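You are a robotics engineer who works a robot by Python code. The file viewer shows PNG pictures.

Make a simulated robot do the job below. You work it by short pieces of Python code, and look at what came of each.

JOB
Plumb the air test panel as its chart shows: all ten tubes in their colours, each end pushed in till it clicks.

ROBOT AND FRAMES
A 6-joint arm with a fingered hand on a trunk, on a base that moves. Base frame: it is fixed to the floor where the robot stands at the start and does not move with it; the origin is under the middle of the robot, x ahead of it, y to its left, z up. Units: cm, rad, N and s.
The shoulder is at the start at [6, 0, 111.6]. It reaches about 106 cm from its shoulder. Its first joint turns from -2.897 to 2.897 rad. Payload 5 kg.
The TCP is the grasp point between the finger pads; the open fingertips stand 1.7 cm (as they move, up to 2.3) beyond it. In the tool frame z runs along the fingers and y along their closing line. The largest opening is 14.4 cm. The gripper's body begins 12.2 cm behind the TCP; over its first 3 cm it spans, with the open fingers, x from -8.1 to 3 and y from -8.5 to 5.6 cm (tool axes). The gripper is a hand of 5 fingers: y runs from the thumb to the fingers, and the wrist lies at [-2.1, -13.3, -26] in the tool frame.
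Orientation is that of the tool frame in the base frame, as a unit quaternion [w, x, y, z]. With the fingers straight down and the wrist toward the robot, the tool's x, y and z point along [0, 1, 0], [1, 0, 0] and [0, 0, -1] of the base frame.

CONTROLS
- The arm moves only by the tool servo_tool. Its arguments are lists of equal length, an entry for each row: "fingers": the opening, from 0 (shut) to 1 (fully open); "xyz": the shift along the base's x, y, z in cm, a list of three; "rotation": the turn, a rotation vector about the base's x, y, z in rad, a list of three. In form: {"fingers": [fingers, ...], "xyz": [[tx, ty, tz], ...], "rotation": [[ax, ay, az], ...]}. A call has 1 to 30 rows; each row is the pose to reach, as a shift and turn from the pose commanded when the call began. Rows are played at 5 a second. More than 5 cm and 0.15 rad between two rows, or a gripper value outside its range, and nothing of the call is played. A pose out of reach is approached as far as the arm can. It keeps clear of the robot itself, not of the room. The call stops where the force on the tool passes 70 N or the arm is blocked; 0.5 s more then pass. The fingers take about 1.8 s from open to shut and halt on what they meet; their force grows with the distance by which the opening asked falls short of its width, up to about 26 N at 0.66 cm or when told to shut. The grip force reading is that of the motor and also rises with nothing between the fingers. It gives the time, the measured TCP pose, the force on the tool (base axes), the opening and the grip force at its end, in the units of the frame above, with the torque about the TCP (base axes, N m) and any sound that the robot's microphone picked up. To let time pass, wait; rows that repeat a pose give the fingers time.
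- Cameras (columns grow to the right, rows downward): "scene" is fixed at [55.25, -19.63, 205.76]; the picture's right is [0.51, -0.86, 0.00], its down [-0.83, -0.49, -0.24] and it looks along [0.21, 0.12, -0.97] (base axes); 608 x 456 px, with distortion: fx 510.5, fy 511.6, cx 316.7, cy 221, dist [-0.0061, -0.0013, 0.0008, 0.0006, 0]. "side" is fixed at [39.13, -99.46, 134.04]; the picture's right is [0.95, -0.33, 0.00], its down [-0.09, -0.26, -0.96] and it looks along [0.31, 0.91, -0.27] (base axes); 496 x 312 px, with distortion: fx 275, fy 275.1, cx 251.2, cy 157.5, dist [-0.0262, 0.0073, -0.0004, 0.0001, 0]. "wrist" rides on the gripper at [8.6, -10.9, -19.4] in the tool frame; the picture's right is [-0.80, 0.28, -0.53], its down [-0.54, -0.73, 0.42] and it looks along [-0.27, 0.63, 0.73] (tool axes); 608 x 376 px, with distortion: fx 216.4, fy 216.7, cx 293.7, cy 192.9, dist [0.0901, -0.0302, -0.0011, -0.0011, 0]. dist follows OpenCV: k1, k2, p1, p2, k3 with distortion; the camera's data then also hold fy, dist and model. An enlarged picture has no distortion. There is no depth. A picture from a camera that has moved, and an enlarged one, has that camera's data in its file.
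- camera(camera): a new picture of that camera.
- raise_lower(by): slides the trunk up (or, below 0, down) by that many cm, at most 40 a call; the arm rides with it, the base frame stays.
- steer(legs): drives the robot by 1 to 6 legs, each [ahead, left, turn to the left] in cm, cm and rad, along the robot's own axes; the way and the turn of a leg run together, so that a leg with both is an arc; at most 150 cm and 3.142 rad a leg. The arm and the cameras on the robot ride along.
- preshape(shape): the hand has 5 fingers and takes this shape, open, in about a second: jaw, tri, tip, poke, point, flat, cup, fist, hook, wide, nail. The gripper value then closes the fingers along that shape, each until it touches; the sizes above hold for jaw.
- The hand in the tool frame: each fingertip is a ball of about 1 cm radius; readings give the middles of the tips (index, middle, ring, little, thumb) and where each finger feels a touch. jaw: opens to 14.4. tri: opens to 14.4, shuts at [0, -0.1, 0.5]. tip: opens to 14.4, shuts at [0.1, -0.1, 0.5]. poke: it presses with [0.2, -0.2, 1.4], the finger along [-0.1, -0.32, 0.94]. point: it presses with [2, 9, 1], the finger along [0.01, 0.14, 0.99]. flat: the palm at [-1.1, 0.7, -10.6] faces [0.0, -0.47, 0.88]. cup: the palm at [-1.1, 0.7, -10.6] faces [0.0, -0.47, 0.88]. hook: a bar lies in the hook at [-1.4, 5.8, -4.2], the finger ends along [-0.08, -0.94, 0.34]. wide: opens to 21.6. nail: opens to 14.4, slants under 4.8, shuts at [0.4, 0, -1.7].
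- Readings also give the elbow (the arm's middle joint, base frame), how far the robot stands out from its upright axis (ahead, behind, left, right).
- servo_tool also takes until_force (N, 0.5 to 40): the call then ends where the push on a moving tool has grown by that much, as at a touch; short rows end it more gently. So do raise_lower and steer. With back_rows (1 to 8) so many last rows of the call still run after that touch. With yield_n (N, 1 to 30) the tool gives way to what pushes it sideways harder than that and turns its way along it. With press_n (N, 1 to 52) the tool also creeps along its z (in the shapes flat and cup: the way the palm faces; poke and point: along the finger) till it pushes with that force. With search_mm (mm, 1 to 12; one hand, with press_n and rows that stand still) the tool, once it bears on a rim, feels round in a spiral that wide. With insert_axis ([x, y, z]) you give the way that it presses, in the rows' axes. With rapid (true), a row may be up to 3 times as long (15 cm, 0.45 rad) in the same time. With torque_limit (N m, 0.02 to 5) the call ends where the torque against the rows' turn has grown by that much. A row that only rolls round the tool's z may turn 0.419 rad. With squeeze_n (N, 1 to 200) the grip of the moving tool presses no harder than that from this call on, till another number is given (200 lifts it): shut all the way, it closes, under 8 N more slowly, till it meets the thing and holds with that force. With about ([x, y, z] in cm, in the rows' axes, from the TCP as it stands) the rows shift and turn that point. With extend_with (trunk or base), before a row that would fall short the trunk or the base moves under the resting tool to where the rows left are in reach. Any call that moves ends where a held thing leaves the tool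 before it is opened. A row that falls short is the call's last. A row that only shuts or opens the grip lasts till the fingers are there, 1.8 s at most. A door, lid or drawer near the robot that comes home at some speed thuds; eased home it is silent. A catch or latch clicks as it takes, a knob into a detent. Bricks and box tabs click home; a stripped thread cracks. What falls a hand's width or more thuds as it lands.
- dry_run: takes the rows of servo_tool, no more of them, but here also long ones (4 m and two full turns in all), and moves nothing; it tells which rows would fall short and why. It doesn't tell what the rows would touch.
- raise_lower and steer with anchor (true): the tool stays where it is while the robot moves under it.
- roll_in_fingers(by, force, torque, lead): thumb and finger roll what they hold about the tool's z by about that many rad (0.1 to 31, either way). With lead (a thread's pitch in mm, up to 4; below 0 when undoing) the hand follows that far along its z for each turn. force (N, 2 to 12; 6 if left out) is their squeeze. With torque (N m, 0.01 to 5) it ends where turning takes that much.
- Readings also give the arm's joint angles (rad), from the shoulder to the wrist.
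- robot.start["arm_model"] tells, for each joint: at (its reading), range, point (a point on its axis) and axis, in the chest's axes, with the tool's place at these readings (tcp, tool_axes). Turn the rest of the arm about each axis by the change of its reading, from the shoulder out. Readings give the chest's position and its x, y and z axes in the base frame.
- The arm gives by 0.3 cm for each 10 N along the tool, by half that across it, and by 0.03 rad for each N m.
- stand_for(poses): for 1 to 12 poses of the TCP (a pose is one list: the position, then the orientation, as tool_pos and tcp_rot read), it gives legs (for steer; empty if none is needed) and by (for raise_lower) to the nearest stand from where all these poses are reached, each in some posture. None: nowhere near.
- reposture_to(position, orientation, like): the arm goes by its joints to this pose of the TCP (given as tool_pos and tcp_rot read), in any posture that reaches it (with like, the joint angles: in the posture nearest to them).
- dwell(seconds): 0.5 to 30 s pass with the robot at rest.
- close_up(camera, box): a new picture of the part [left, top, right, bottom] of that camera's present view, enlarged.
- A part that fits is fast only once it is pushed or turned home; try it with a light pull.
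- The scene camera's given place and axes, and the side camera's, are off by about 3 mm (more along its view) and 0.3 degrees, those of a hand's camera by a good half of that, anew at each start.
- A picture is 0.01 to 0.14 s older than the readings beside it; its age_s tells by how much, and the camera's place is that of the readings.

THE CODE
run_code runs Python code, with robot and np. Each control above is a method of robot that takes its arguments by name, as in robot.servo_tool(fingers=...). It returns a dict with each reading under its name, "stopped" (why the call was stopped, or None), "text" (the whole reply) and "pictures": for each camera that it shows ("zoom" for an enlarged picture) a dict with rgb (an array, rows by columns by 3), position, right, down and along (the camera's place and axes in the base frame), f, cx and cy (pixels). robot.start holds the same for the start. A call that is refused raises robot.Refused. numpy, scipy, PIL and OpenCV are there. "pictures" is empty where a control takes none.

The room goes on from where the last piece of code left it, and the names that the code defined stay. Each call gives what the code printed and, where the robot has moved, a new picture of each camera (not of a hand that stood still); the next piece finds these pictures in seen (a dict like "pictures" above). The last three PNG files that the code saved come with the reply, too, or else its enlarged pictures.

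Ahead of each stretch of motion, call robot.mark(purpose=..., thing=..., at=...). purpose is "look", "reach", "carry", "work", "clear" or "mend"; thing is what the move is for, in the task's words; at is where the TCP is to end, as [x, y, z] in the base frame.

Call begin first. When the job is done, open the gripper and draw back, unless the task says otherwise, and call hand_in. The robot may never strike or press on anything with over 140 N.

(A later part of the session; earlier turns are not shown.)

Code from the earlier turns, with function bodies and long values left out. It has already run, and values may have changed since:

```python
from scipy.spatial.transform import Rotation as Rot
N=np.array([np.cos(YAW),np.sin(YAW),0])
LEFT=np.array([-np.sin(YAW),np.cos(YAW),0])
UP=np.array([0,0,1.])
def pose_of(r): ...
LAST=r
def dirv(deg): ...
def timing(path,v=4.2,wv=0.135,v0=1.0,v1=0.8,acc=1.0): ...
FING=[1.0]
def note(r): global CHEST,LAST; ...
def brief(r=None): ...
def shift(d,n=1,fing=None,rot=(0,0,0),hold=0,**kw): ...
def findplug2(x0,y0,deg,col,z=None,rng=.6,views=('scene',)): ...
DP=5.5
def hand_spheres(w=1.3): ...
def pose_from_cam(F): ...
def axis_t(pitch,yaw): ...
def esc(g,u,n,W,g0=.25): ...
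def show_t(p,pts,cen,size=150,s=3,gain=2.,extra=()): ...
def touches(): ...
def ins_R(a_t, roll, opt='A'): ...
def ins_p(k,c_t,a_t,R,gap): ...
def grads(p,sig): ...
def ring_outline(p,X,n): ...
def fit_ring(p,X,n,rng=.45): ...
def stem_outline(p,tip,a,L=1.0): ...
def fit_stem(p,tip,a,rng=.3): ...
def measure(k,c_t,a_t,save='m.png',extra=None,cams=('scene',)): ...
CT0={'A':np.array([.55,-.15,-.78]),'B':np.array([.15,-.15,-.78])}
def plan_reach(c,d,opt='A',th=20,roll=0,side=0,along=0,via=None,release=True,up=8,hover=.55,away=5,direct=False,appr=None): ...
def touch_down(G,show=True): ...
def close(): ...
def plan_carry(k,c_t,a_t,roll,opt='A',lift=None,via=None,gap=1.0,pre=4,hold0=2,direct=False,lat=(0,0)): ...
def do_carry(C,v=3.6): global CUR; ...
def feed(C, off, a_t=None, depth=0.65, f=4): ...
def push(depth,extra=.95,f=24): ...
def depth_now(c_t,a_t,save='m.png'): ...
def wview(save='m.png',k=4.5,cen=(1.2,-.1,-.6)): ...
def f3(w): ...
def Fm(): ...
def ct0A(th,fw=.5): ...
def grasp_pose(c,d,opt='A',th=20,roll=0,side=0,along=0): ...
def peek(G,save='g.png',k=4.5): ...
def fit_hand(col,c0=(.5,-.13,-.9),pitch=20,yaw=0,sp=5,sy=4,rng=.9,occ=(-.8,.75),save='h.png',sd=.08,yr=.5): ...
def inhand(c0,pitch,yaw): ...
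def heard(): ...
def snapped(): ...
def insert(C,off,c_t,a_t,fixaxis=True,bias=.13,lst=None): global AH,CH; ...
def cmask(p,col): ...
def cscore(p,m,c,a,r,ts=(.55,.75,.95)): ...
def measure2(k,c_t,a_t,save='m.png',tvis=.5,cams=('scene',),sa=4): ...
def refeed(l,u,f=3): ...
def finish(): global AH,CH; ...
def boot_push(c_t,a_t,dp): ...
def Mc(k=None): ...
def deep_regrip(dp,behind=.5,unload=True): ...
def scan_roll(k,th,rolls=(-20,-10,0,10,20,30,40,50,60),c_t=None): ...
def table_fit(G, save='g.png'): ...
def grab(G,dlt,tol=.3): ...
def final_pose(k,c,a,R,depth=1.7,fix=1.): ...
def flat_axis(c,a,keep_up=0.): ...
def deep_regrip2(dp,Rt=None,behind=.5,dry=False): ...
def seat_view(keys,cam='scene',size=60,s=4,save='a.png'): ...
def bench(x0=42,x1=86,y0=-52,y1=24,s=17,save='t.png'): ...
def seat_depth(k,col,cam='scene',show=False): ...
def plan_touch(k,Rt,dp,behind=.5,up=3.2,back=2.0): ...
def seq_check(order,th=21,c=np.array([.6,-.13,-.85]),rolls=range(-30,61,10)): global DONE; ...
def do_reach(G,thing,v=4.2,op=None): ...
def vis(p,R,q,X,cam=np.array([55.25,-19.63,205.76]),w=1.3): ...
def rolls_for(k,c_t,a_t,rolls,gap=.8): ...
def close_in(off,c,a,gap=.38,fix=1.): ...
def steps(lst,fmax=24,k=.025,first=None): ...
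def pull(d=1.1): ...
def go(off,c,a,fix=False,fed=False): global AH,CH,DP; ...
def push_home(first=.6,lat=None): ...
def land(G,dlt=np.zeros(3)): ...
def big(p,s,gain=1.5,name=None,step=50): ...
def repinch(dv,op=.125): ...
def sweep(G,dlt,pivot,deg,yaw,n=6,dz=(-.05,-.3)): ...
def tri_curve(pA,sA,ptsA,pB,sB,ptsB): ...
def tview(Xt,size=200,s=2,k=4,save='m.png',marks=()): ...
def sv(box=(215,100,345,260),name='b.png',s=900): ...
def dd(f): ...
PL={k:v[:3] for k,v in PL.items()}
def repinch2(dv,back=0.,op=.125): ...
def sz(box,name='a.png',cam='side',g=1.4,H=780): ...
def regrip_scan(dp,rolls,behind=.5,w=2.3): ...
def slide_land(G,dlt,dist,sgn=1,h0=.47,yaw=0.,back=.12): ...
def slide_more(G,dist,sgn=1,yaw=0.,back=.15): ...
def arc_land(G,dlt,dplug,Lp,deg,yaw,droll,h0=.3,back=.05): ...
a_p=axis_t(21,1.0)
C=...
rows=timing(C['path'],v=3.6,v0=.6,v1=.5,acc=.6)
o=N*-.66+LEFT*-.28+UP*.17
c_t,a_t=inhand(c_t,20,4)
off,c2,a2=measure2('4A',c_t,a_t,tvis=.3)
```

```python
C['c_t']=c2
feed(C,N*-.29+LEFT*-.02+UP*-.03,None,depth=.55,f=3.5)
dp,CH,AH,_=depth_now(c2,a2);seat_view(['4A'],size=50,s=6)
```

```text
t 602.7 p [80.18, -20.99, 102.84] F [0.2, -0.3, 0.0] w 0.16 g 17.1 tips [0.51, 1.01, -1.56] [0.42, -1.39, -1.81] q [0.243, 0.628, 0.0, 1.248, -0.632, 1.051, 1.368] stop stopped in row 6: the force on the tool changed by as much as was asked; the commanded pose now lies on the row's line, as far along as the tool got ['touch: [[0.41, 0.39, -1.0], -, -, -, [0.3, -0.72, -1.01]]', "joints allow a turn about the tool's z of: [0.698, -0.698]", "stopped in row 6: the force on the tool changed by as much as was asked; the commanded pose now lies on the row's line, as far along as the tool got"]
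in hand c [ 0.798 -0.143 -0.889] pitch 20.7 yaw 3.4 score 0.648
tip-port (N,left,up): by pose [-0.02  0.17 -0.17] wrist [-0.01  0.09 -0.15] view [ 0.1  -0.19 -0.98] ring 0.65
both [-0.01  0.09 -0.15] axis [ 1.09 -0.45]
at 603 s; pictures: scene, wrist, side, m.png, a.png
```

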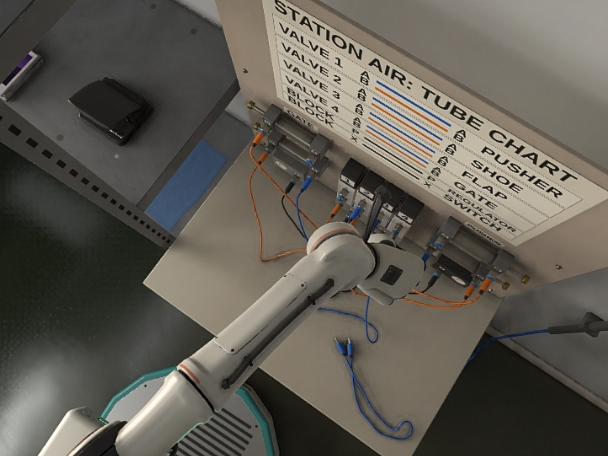

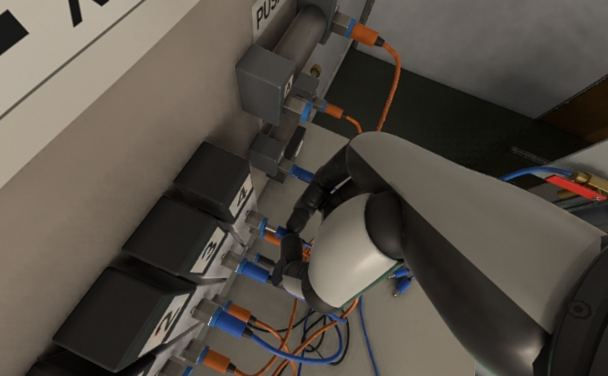

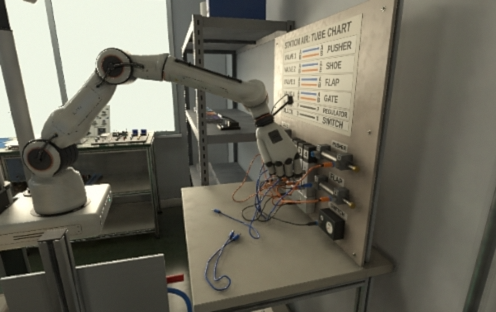

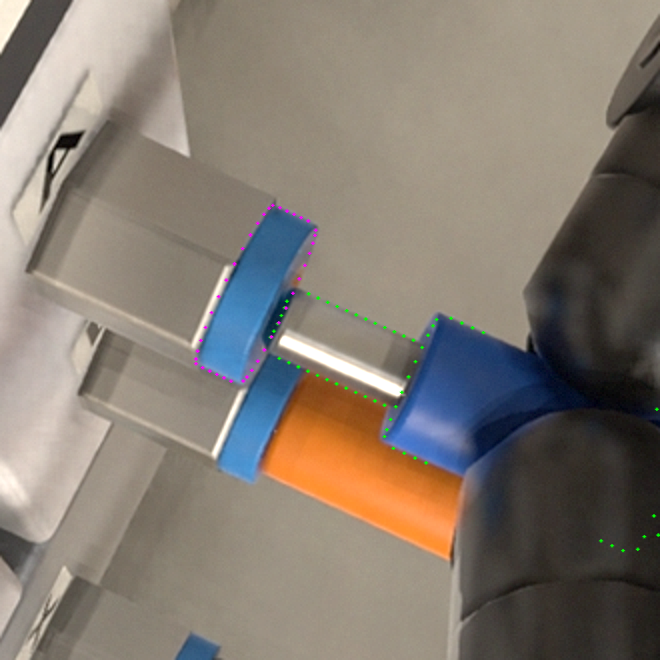

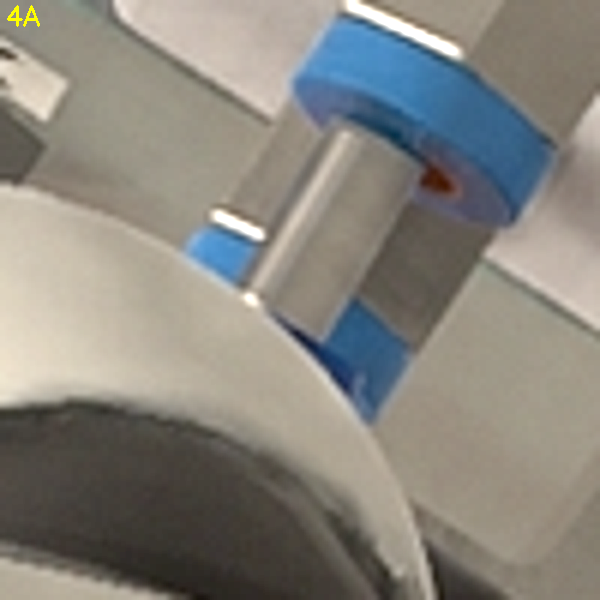

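```python
refeed(-.1,-.14,f=3.5)
dp,CH,AH,_=depth_now(CH,AH);seat_view(['4A'],size=50,s=6)
```

```text
t 604.4 p [80.47, -21.33, 102.97] F [-0.7, -0.2, 0.7] w 0.13 g 17.0 tips [0.51, 1.01, -1.56] [0.42, -1.39, -1.81] q [0.244, 0.641, 0.0, 1.227, -0.632, 1.058, 1.361] stop stopped in row 5: the force on the tool changed by as much as was asked; the commanded pose now lies on the row's line, as far along as the tool got ['touch: [[0.31, 0.32, -0.92], -, -, -, [0.23, -0.76, -0.94]]', "joints allow a turn about the tool's z of: [0.698, -0.698]", "stopped in row 5: the force on the tool changed by as much as was asked; the commanded pose now lies on the row's line, as far along as the tool got"]
in hand c [ 0.786 -0.169 -0.877] pitch 19.0 yaw 1.4 score 0.582
tip-port (N,left,up): by pose [ 0.28 -0.07  0.05] wrist [0.31 0.   0.04] view [ 0.09 -0.18 -0.98] ring 0.57
both [0.31 0.   0.04] axis [2.45 1.8 ]
at 605 s; pictures: scene, wrist, side, m.png, a.png
```

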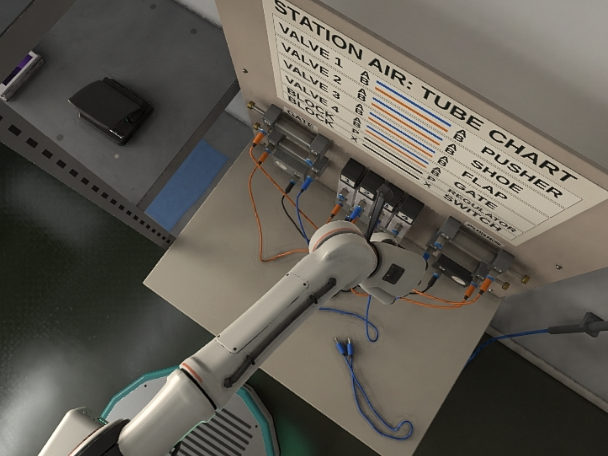

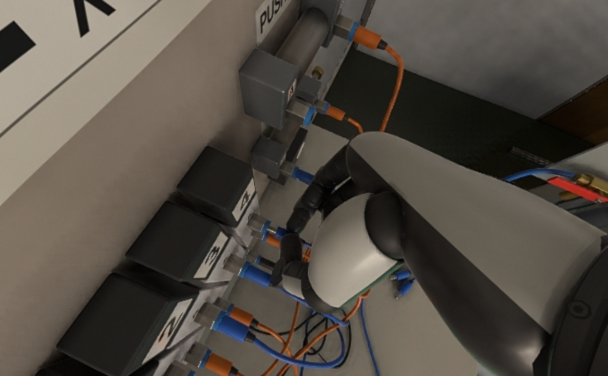

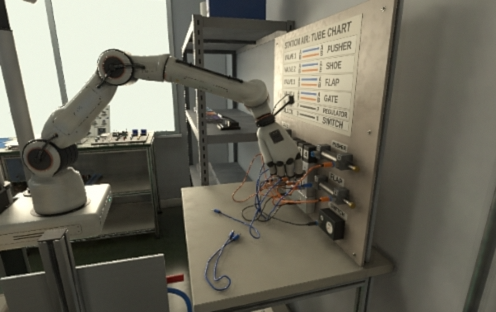

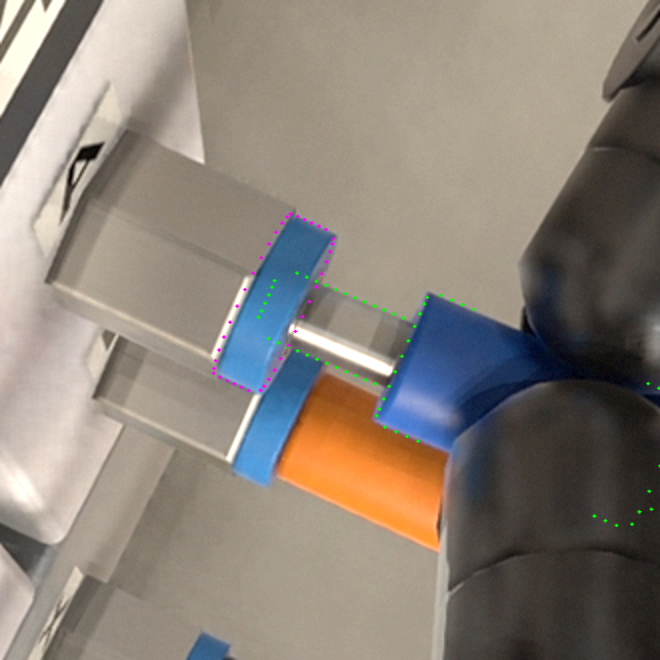

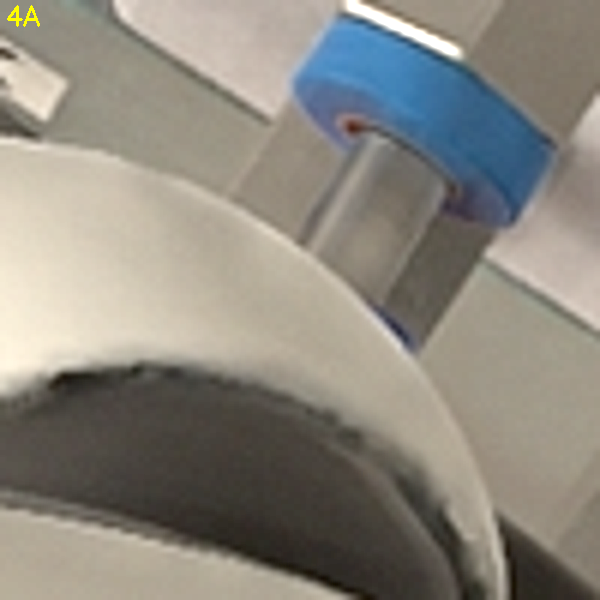

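```python
def drive(lst=(.7,.35,.25,.2,.2,.2),first=None,cmin=.15):
    global CH,AH,DP
    c0=CH.copy()
    for i,st in enumerate(lst):
        ok=steps([st],first=first if i==0 else None)
        if ok: break
        F=-Fm()@N
        DP,CH,AH,_=depth_now(CH-AH*(.22 if i==0 else .08),AH);print('  dp',round(DP,2),'slip',round((c0-CH)@AH,2))
        if CH[0]<cmin or F>23 or (F<8 and (c0-CH)@AH>.35): return False
    if ok: pull(max(-Fm()@N,4)*.04+.14);wview()
    return ok
ok=drive()
```

```text
step 0.7 lat [0. 0.] F [-6.97 -1.49  0.53] M [4.6 0.8] g 25.9 w 0.1 []
in hand c [ 0.376 -0.18  -1.026] pitch 17.4 yaw -3.4 score 0.623
tip-port (N,left,up): by pose [ 0.44  0.03 -0.02] wrist [ 0.41  0.02 -0.02] view [ 0.06 -0.18 -0.98] ring 0.6
both [ 0.41  0.02 -0.02] axis [6.31 4.64]
  dp 0.41 slip 0.43
at 606 s; pictures: scene, wrist, side, m.png
```

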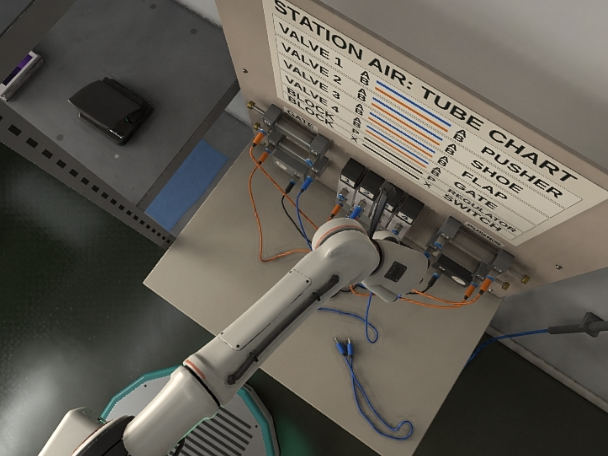

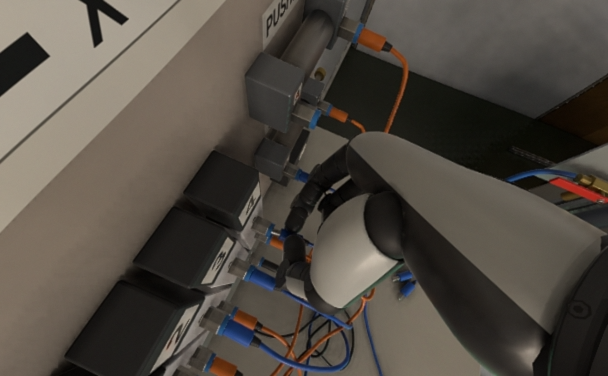

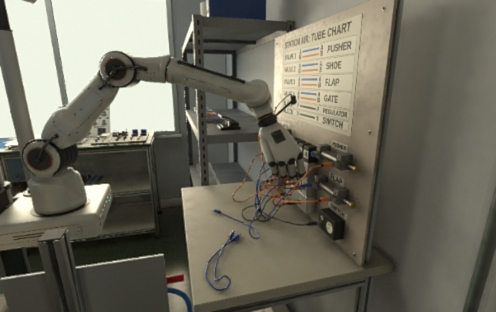

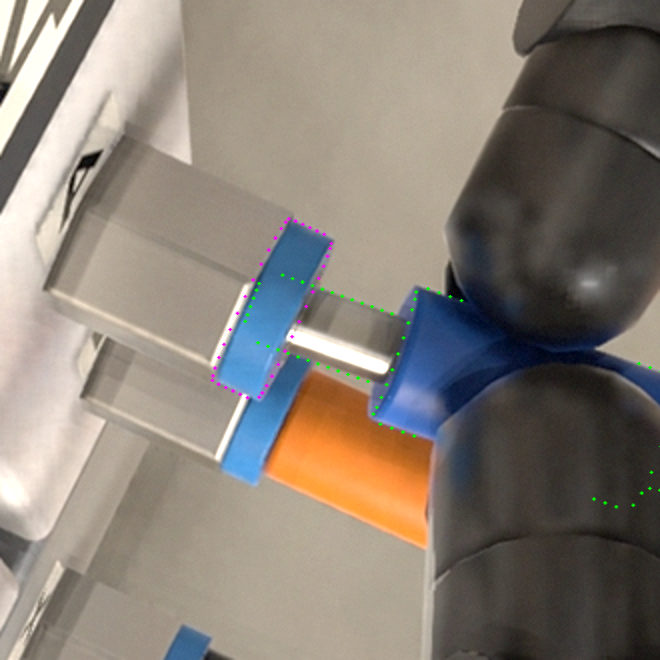

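```python
shift(LEFT*.2+UP*.13+N*.03,n=2,hold=2);print(f3(Fm()),f3(Mc()))
DP,CH,AH,_=depth_now(CH,AH)
```

```text
[-5.71 -3.43  0.56] [-0.87  0.78  0.51]
in hand c [ 0.367 -0.165 -1.03 ] pitch 15.5 yaw -1.3 score 0.664
tip-port (N,left,up): by pose [0.37 0.03 0.08] wrist [0.44 0.02 0.08] view [ 0.06 -0.18 -0.98] ring 0.57
both [0.44 0.02 0.08] axis [3.66 5.88]
at 607 s; pictures: scene, wrist, side, m.png
```

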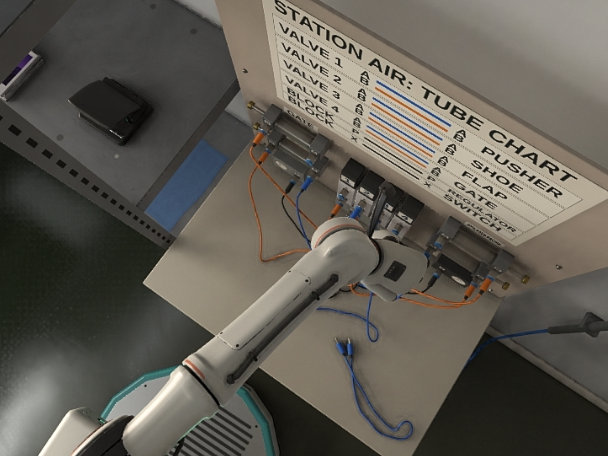

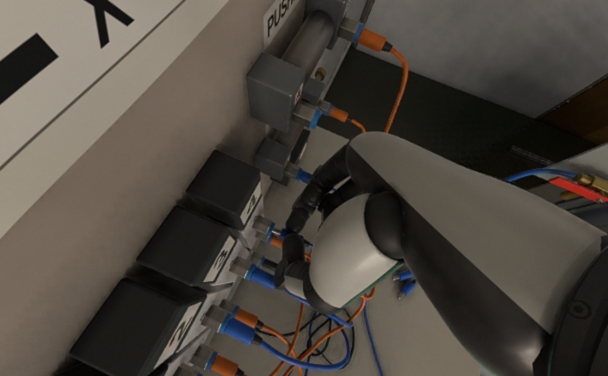

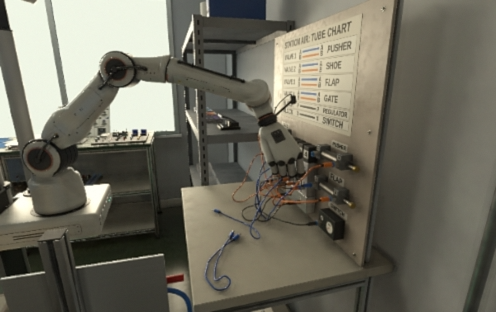

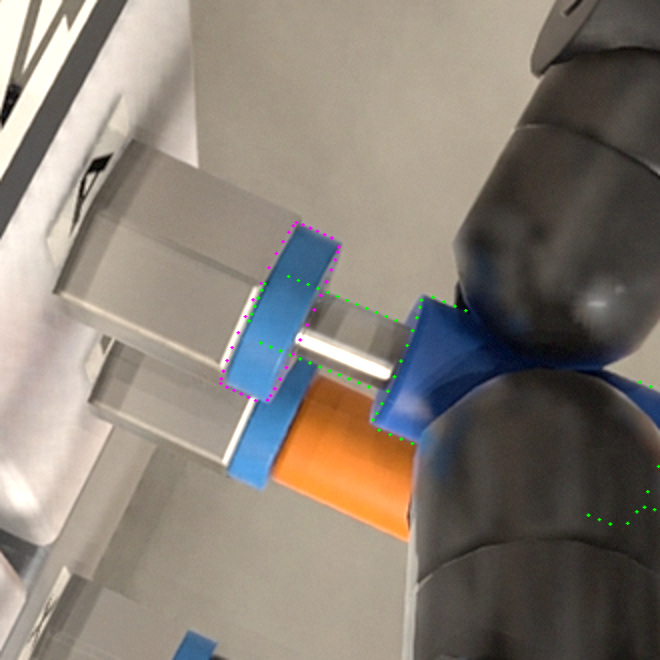

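```python
ok=steps([.35],first=LEFT*.0+UP*.05)
DP,CH,AH,_=depth_now(CH-AH*.1,AH)
```

```text
step 0.35 lat [0.   0.05] F [-10.3   -2.57   1.47] M [5.9 1.3] g 26.2 w 0.07 []
in hand c [ 0.269 -0.166 -1.016] pitch 17.7 yaw 3.2 score 0.56
tip-port (N,left,up): by pose [ 0.51  0.11 -0.09] wrist [ 0.6  -0.02 -0.07] view [ 0.05 -0.18 -0.98] ring 0.58
both [ 0.6  -0.02 -0.07] axis [0.17 2.49]
at 608 s; pictures: scene, wrist, side, m.png
```

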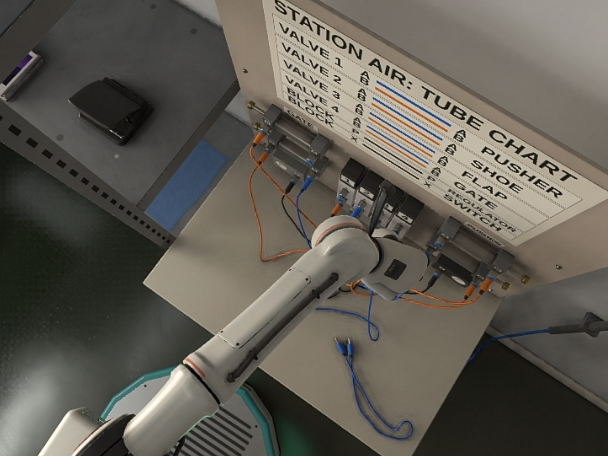

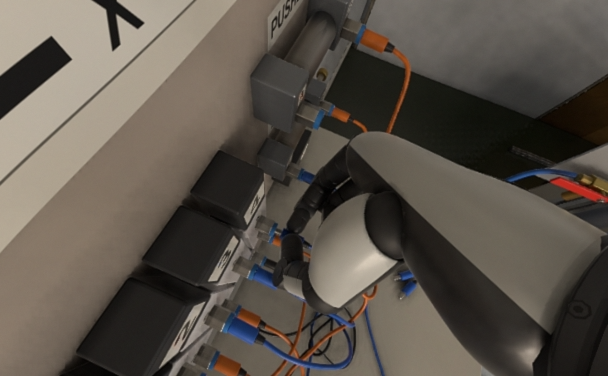

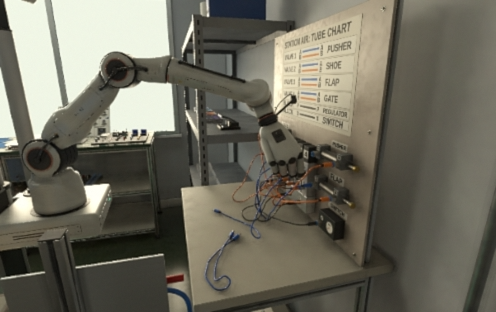

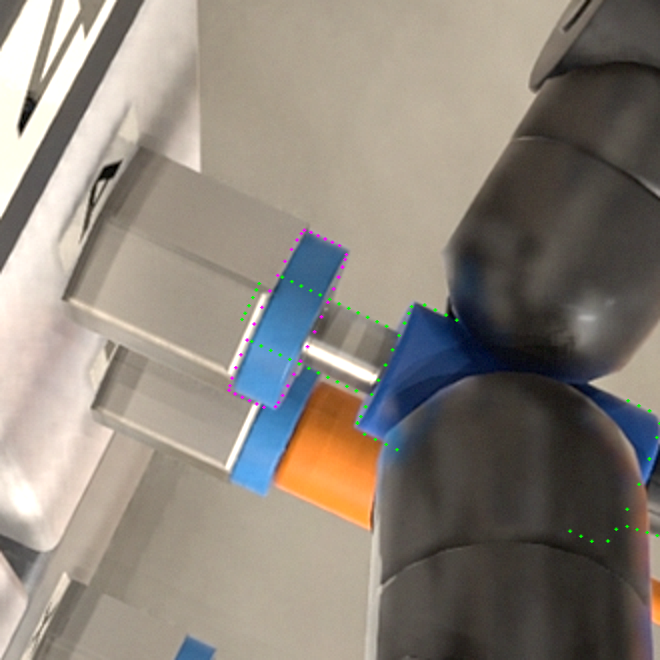

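```python
regrip_scan(.6,(14,16,18,20,22,24),w=2.0)
print(hand_spheres(2.0)[:12].round(2))
```

```text
14 open (0.21, '3A', 1) seated (0.35, '3A', 1) release (0.21, '3A', 1)
16 open (0.34, '3A', 1) seated (0.47, '3A', 1) release (0.34, '3A', 1)
18 open (0.47, '3A', 1) seated (0.58, '3A', 1) release (0.47, '3A', 1)
20 open (0.6, '3A', 1) seated (0.7, '3A', 1) release (0.6, '3A', 1)
22 open (0.72, '3A', 1) seated (0.79, 'FA', 10) release (0.72, '3A', 1)
24 open (0.85, '3A', 1) seated (0.68, 'FA', 10) release (0.84, 'FA', 10)
[[  0.3   -2.05  -1.8    1.15]
 [  0.3   -3.65  -2.7    1.15]
 [  0.3   -5.25  -3.55   1.4 ]
 [  0.5   -5.93  -6.1    1.35]
 [  0.7   -6.52  -8.8    1.8 ]
 [  0.4    2.05  -1.7    0.95]
 [  0.55   4.3   -2.35   1.2 ]
 [  0.9    5.73  -5.6    1.2 ]
 [  1.     5.    -8.2    1.15]
 [  1.2    3.8  -10.8    1.5 ]
 [ -1.6    5.1   -4.9    1.3 ]
 [ -1.5    3.    -4.8    1.1 ]]
at 608 s; pictures: none, as the robot has not moved
```

```python
deep_regrip2(.6,ins_R(axis_t(20,1),23))
wview()
```

```text
regrip shift [-0.77  0.34 -0.37] rot [ 5.8  0.7 -2.9] seated (0.73, 'FA', 10) True [ 0.26  0.73  1.08 -0.55  1.18  1.3 ]
t 610.3 p [80.9, -20.63, 102.68] F [-0.6, -0.6, 0.6] w 2.07 g 0.2 tips [0.33, 2.08, -1.51] [0.34, -2.19, -1.8] q [0.264, 0.677, 0.0, 1.159, -0.541, 1.131, 1.316] stop None ["joints allow a turn about the tool's z of: [0.524, -0.698]"]
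at 610 s; pictures: scene, wrist, side, m.png
```

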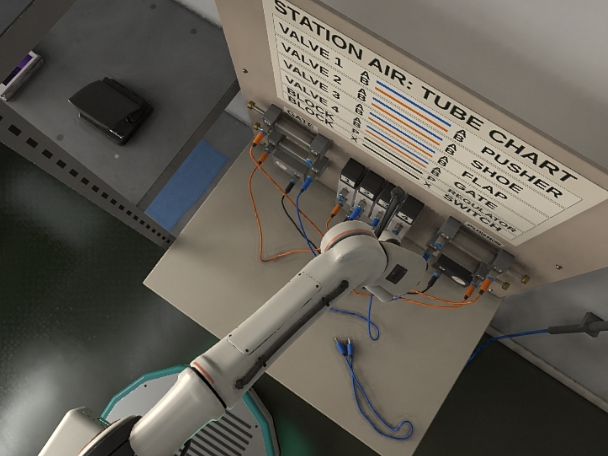

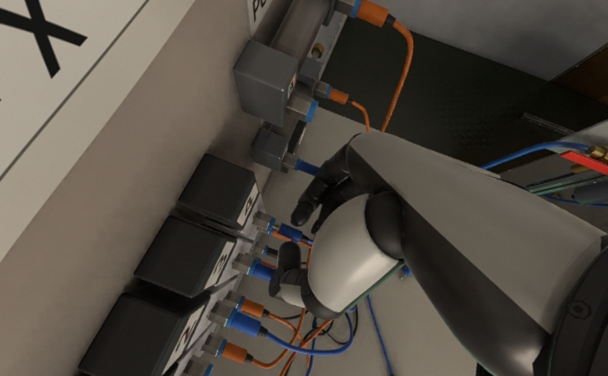

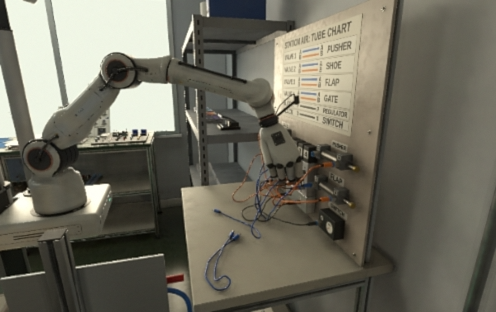

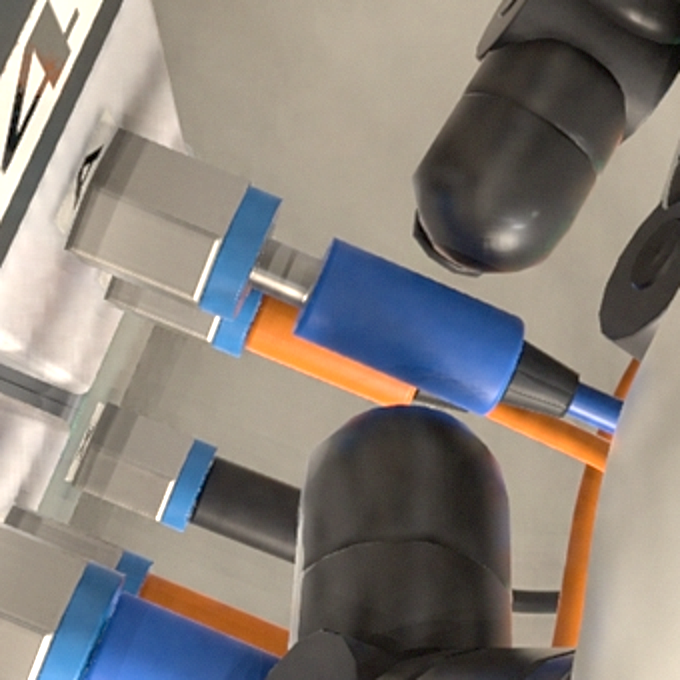

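```python
ok=push_home(.7)
```

```text
closed w 0.46 g 25.6 F [ 0.02 -1.15  0.06]
 step 0.7 lat [0.01 0.04] F [-12.5   -2.47   0.77] M [3.2 0.8] g 26.2 w 0.48 []
 step 0.3 lat [-0.01  0.03] F [-16.09  -3.48   1.09] M [5.5 1.2] g 26.4 w 0.48 []
 step 0.25 lat [-0.01  0.07] F [-13.08  -3.5    0.74] M [5.2 0.7] g 26.3 w 0.49 ['heard: snap']
pull F [ 8.05 -3.39 -0.06] w 0.46 []
at 616 s; pictures: scene, wrist, side, m.png
```

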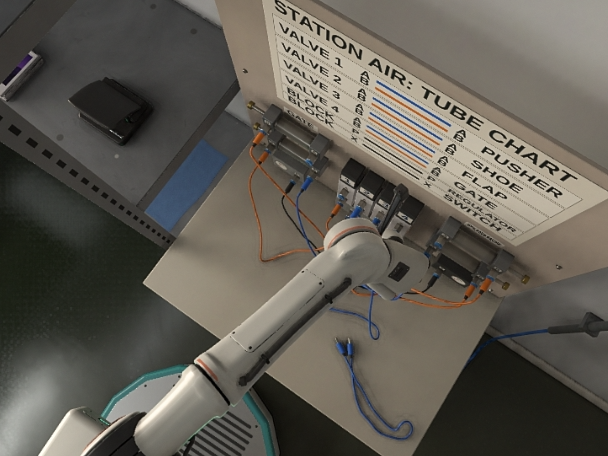

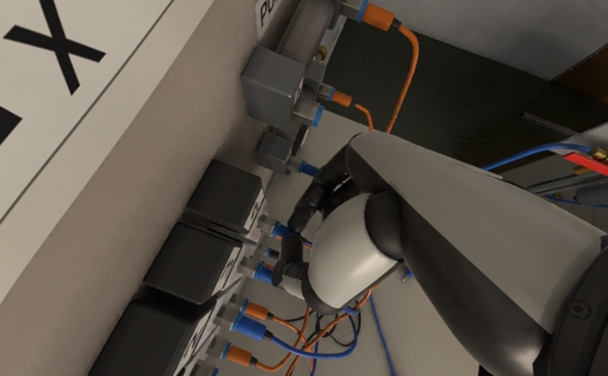

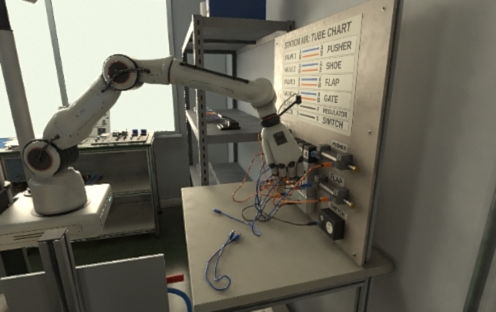

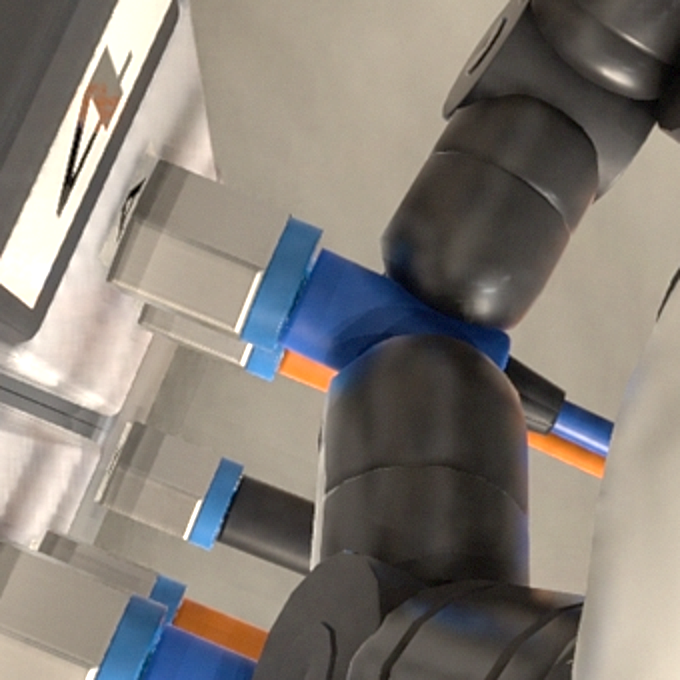

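```python
for nme in ('b4a','b4b'):
    x,y=PL[nme][0][:2];PL[nme]=findplug2(x,y,PL[nme][1],'b')[:3];print(nme,PL[nme])
bench(44,72,-48,-12,28)
sz([200,195,290,252],'a.png');
```

```text
b4a (array([ 58.304, -24.1  ,  86.52 ]), np.float64(58.31068902339871), np.float64(0.4513735326593392))
b4b (array([ 59.186, -26.056,  86.52 ]), np.float64(35.470578401570464), np.float64(0.5272069380137716))
at 616 s; pictures: t.png, a.png
```

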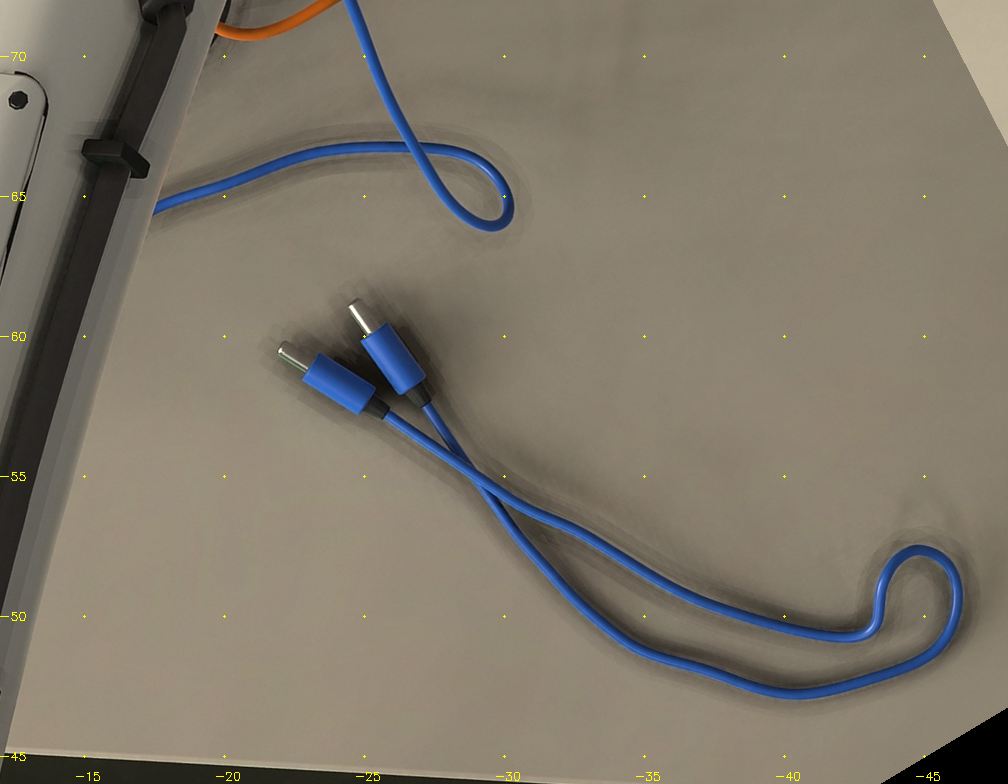

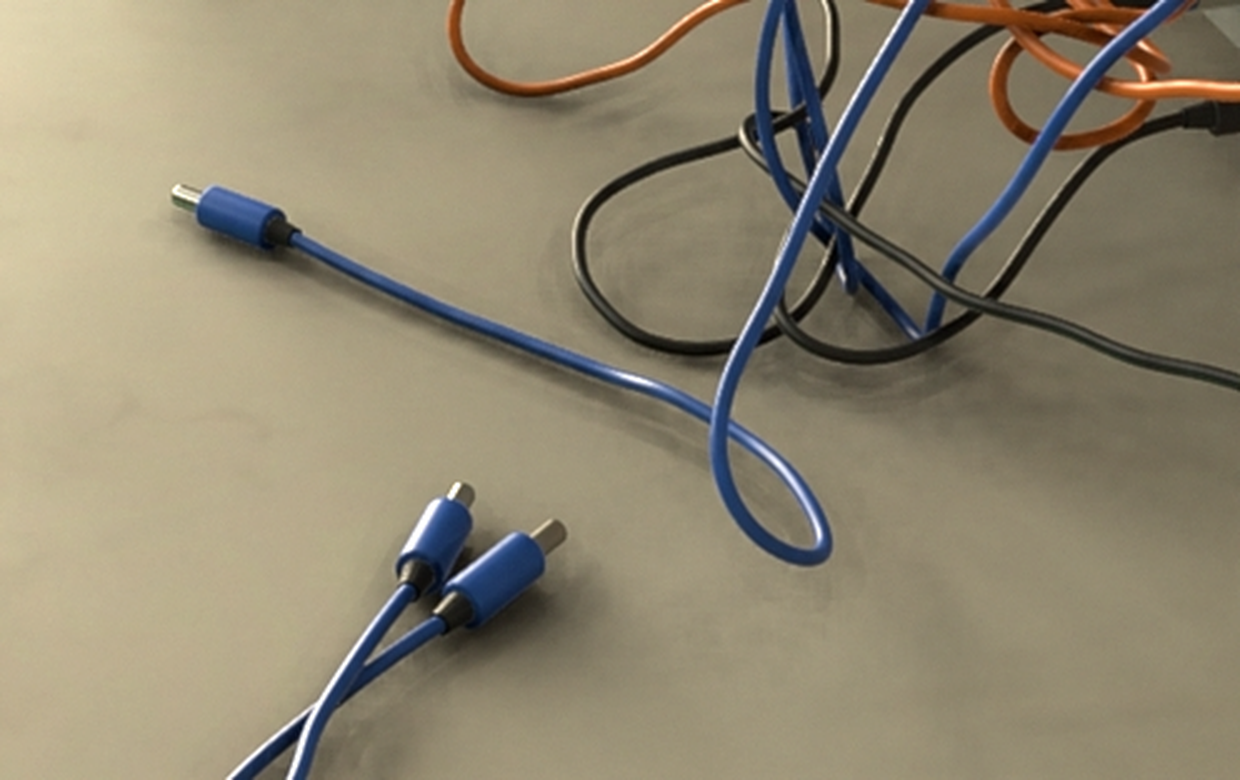

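```python
c,d,_=PL['b4a']
G=plan_reach(c,d,'A',21,-7,side=.55,up=8,away=4,via=[(66,-21,109)],hover=1.0,release=True,along=2.3,appr=(-1.5,1,0));G['side']=.55
do_reach(G,'blue tube end')
wview(k=3)
print(seat_depth('4A','b'))
bench(48,70,-36,-12,36)
```

```text
{'ok': True, 'L': np.float64(40.1), 'rot': 1.56, 'margin': np.float64(0.28), 'j6min': np.float64(0.45), 'j4min': np.float64(1.13), 'clear': (0.69, '3A', 0), 'at': 0.0, 'q': array([ 0.61,  0.41,  2.24,  2.14,  0.5 , -2.26])}
at grasp (1.06, 'table', 2)
t 623.4 p [58.91, -22.11, 86.75] F [-0.5, 0.8, -0.2] w 2.31 g 0.1 tips [0.34, 2.18, -1.56] [0.24, -2.27, -1.72] q [0.613, 0.398, 0.0, 2.241, 2.126, 0.506, -2.248] stop None ["joints allow a turn about the tool's z of: [0.349, -1.571]"]
(np.float64(1.15), np.float64(0.65), np.float64(0.62))
at 623 s; pictures: scene, wrist, side, m.png, t.png
```

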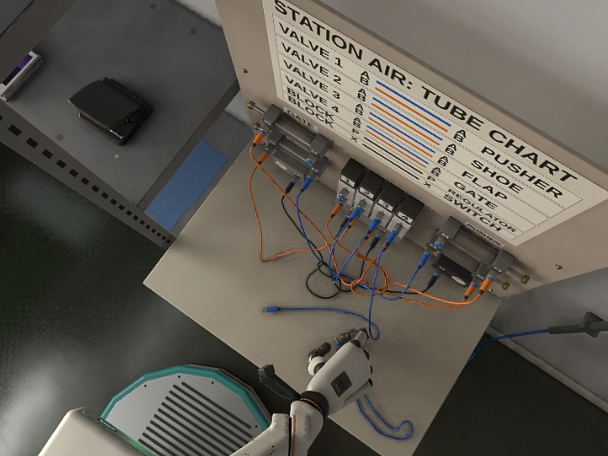

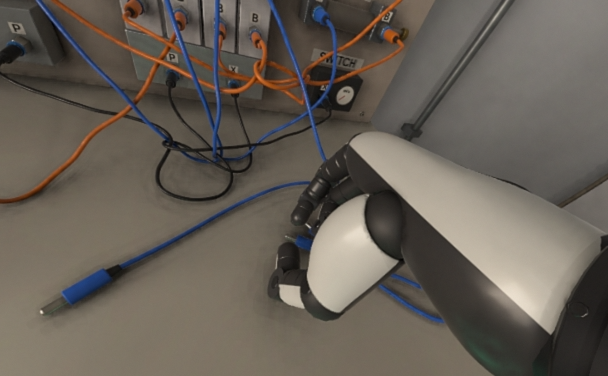

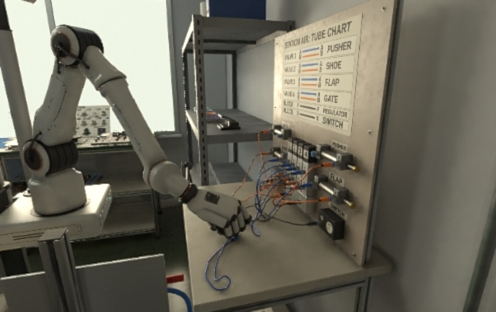

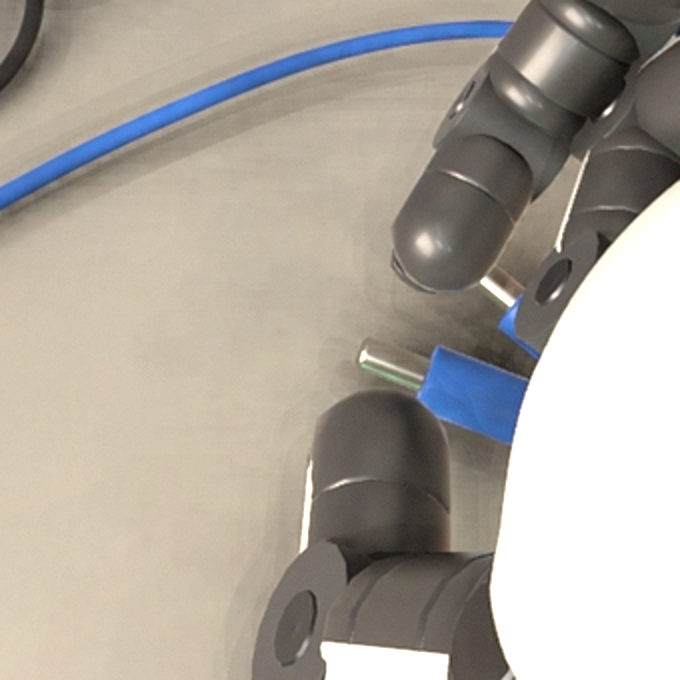

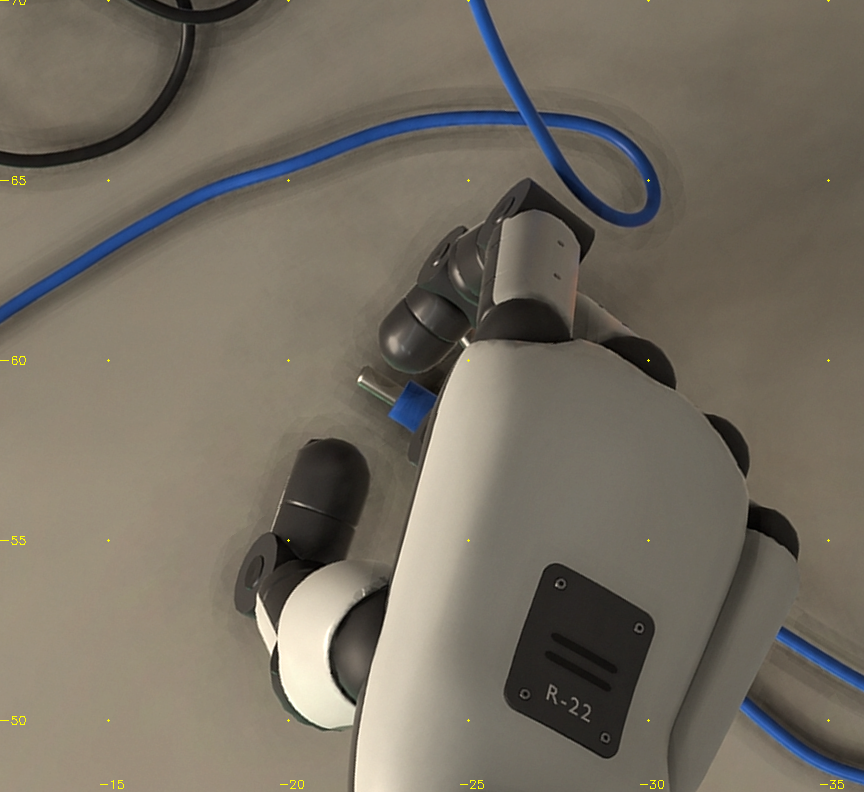

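```python
p,R=pose_of(LAST);h=p[2]-G['pg'][2];print(h)
fw=dirv(G['d']);lf=np.cross(UP,fw);ct=CT0['A']
prof=[(.15,0,.6,0,0),(.6,.05,.35,2,0),(1.3,.3,.3,6,0),(2.1,.7,.3,10,0),(2.8,1.4,.3,14,1),(3.4,2.1,.3,18,4),(3.9,2.7,.25,21,8),(4.15,2.95,.18,22,11)]
xyz=[];rot=[]
for s,b,z,yw,rl in prof:
    Q=Rot.from_rotvec(UP*np.radians(yw))*Rot.from_rotvec(fw*np.radians(rl))
    xyz.append((R@ct+lf*s-fw*b+UP*(z-h)-Q.apply(R@ct)).tolist());rot.append(Q.as_rotvec().tolist())
robot.mark(purpose='reach',thing='blue tube end',at=(p+xyz[-1]).tolist())
note(robot.servo_tool(fingers=[FING[0]]*len(xyz),xyz=xyz,rotation=rot,until_force=3));brief()
G['d']+=22;G['side']=0
peek(G);bench(46,68,-34,-10,30)
```

```text
1.1035524226174829
t 626.3 p [53.66, -22.42, 85.71] F [0.4, -0.1, -0.4] w 2.31 g 0.2 tips [0.34, 2.18, -1.56] [0.24, -2.27, -1.72] q [0.745, 0.469, 0.0, 2.054, 1.026, 0.714, -1.649] stop None ["joints allow a turn about the tool's z of: [0.349, -1.396]"]
at 626 s; pictures: scene, wrist, side, g.png, t.png
```

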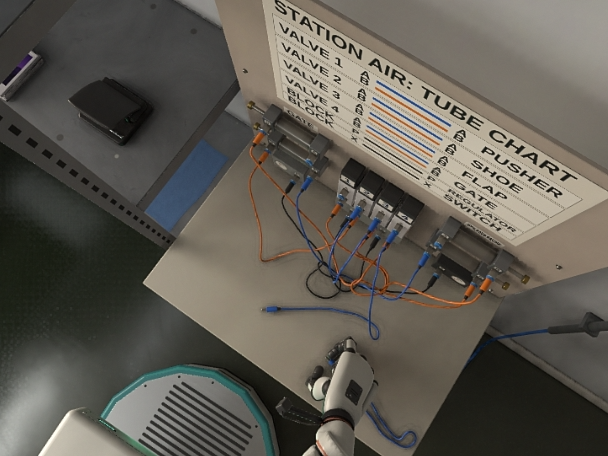

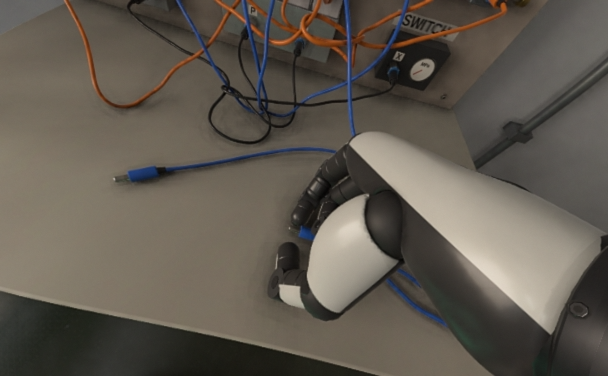

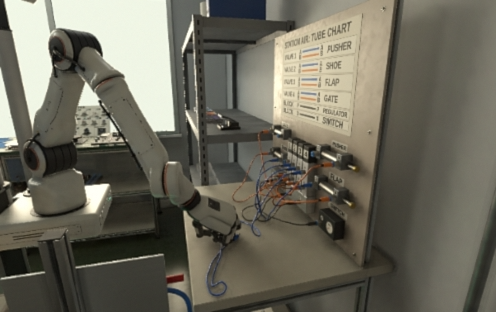

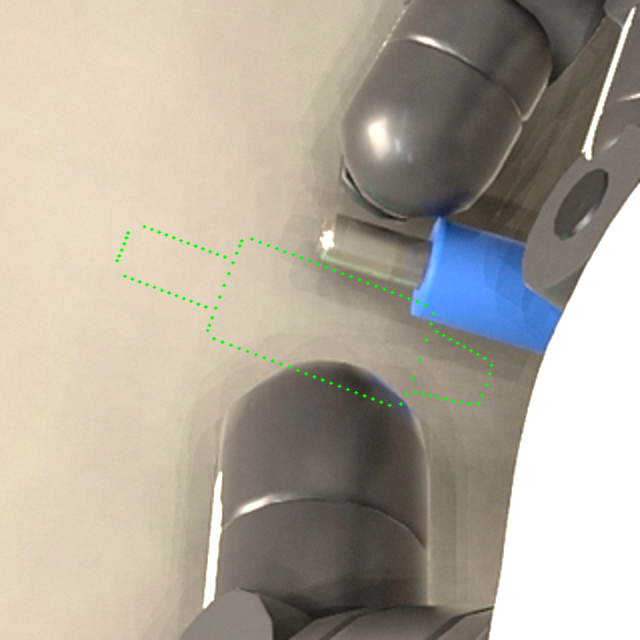

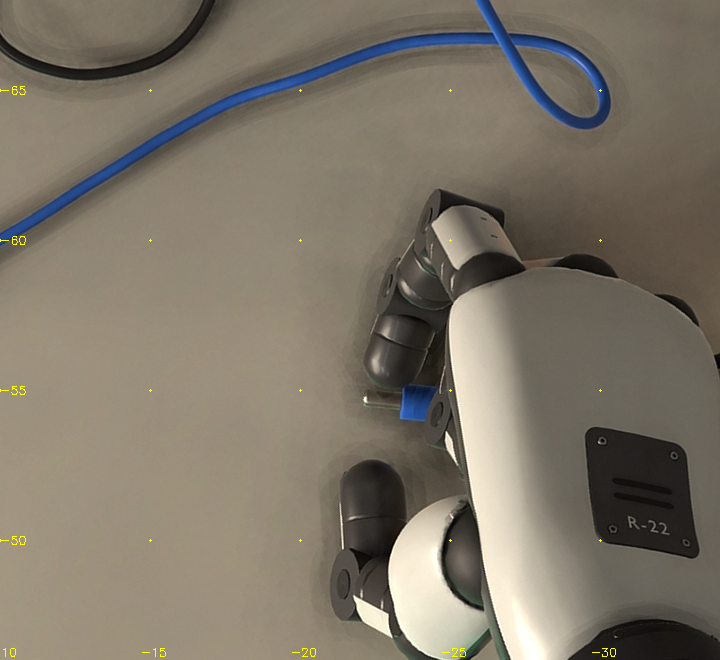

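```python
fw=dirv(G['d']);lf=np.cross(UP,fw)
shift(-lf*.95+UP*.2,n=2);brief()
peek(G);bench(46,68,-34,-10,30)
```

```text
t 627.1 p [54.69, -22.59, 85.96] F [0.3, -0.2, -0.3] w 2.31 g 0.0 tips [0.34, 2.18, -1.56] [0.24, -2.27, -1.72] q [0.733, 0.482, 0.0, 2.026, 1.011, 0.712, -1.618] stop None ["joints allow a turn about the tool's z of: [0.349, -1.571]"]
at 627 s; pictures: scene, wrist, side, g.png, t.png
```

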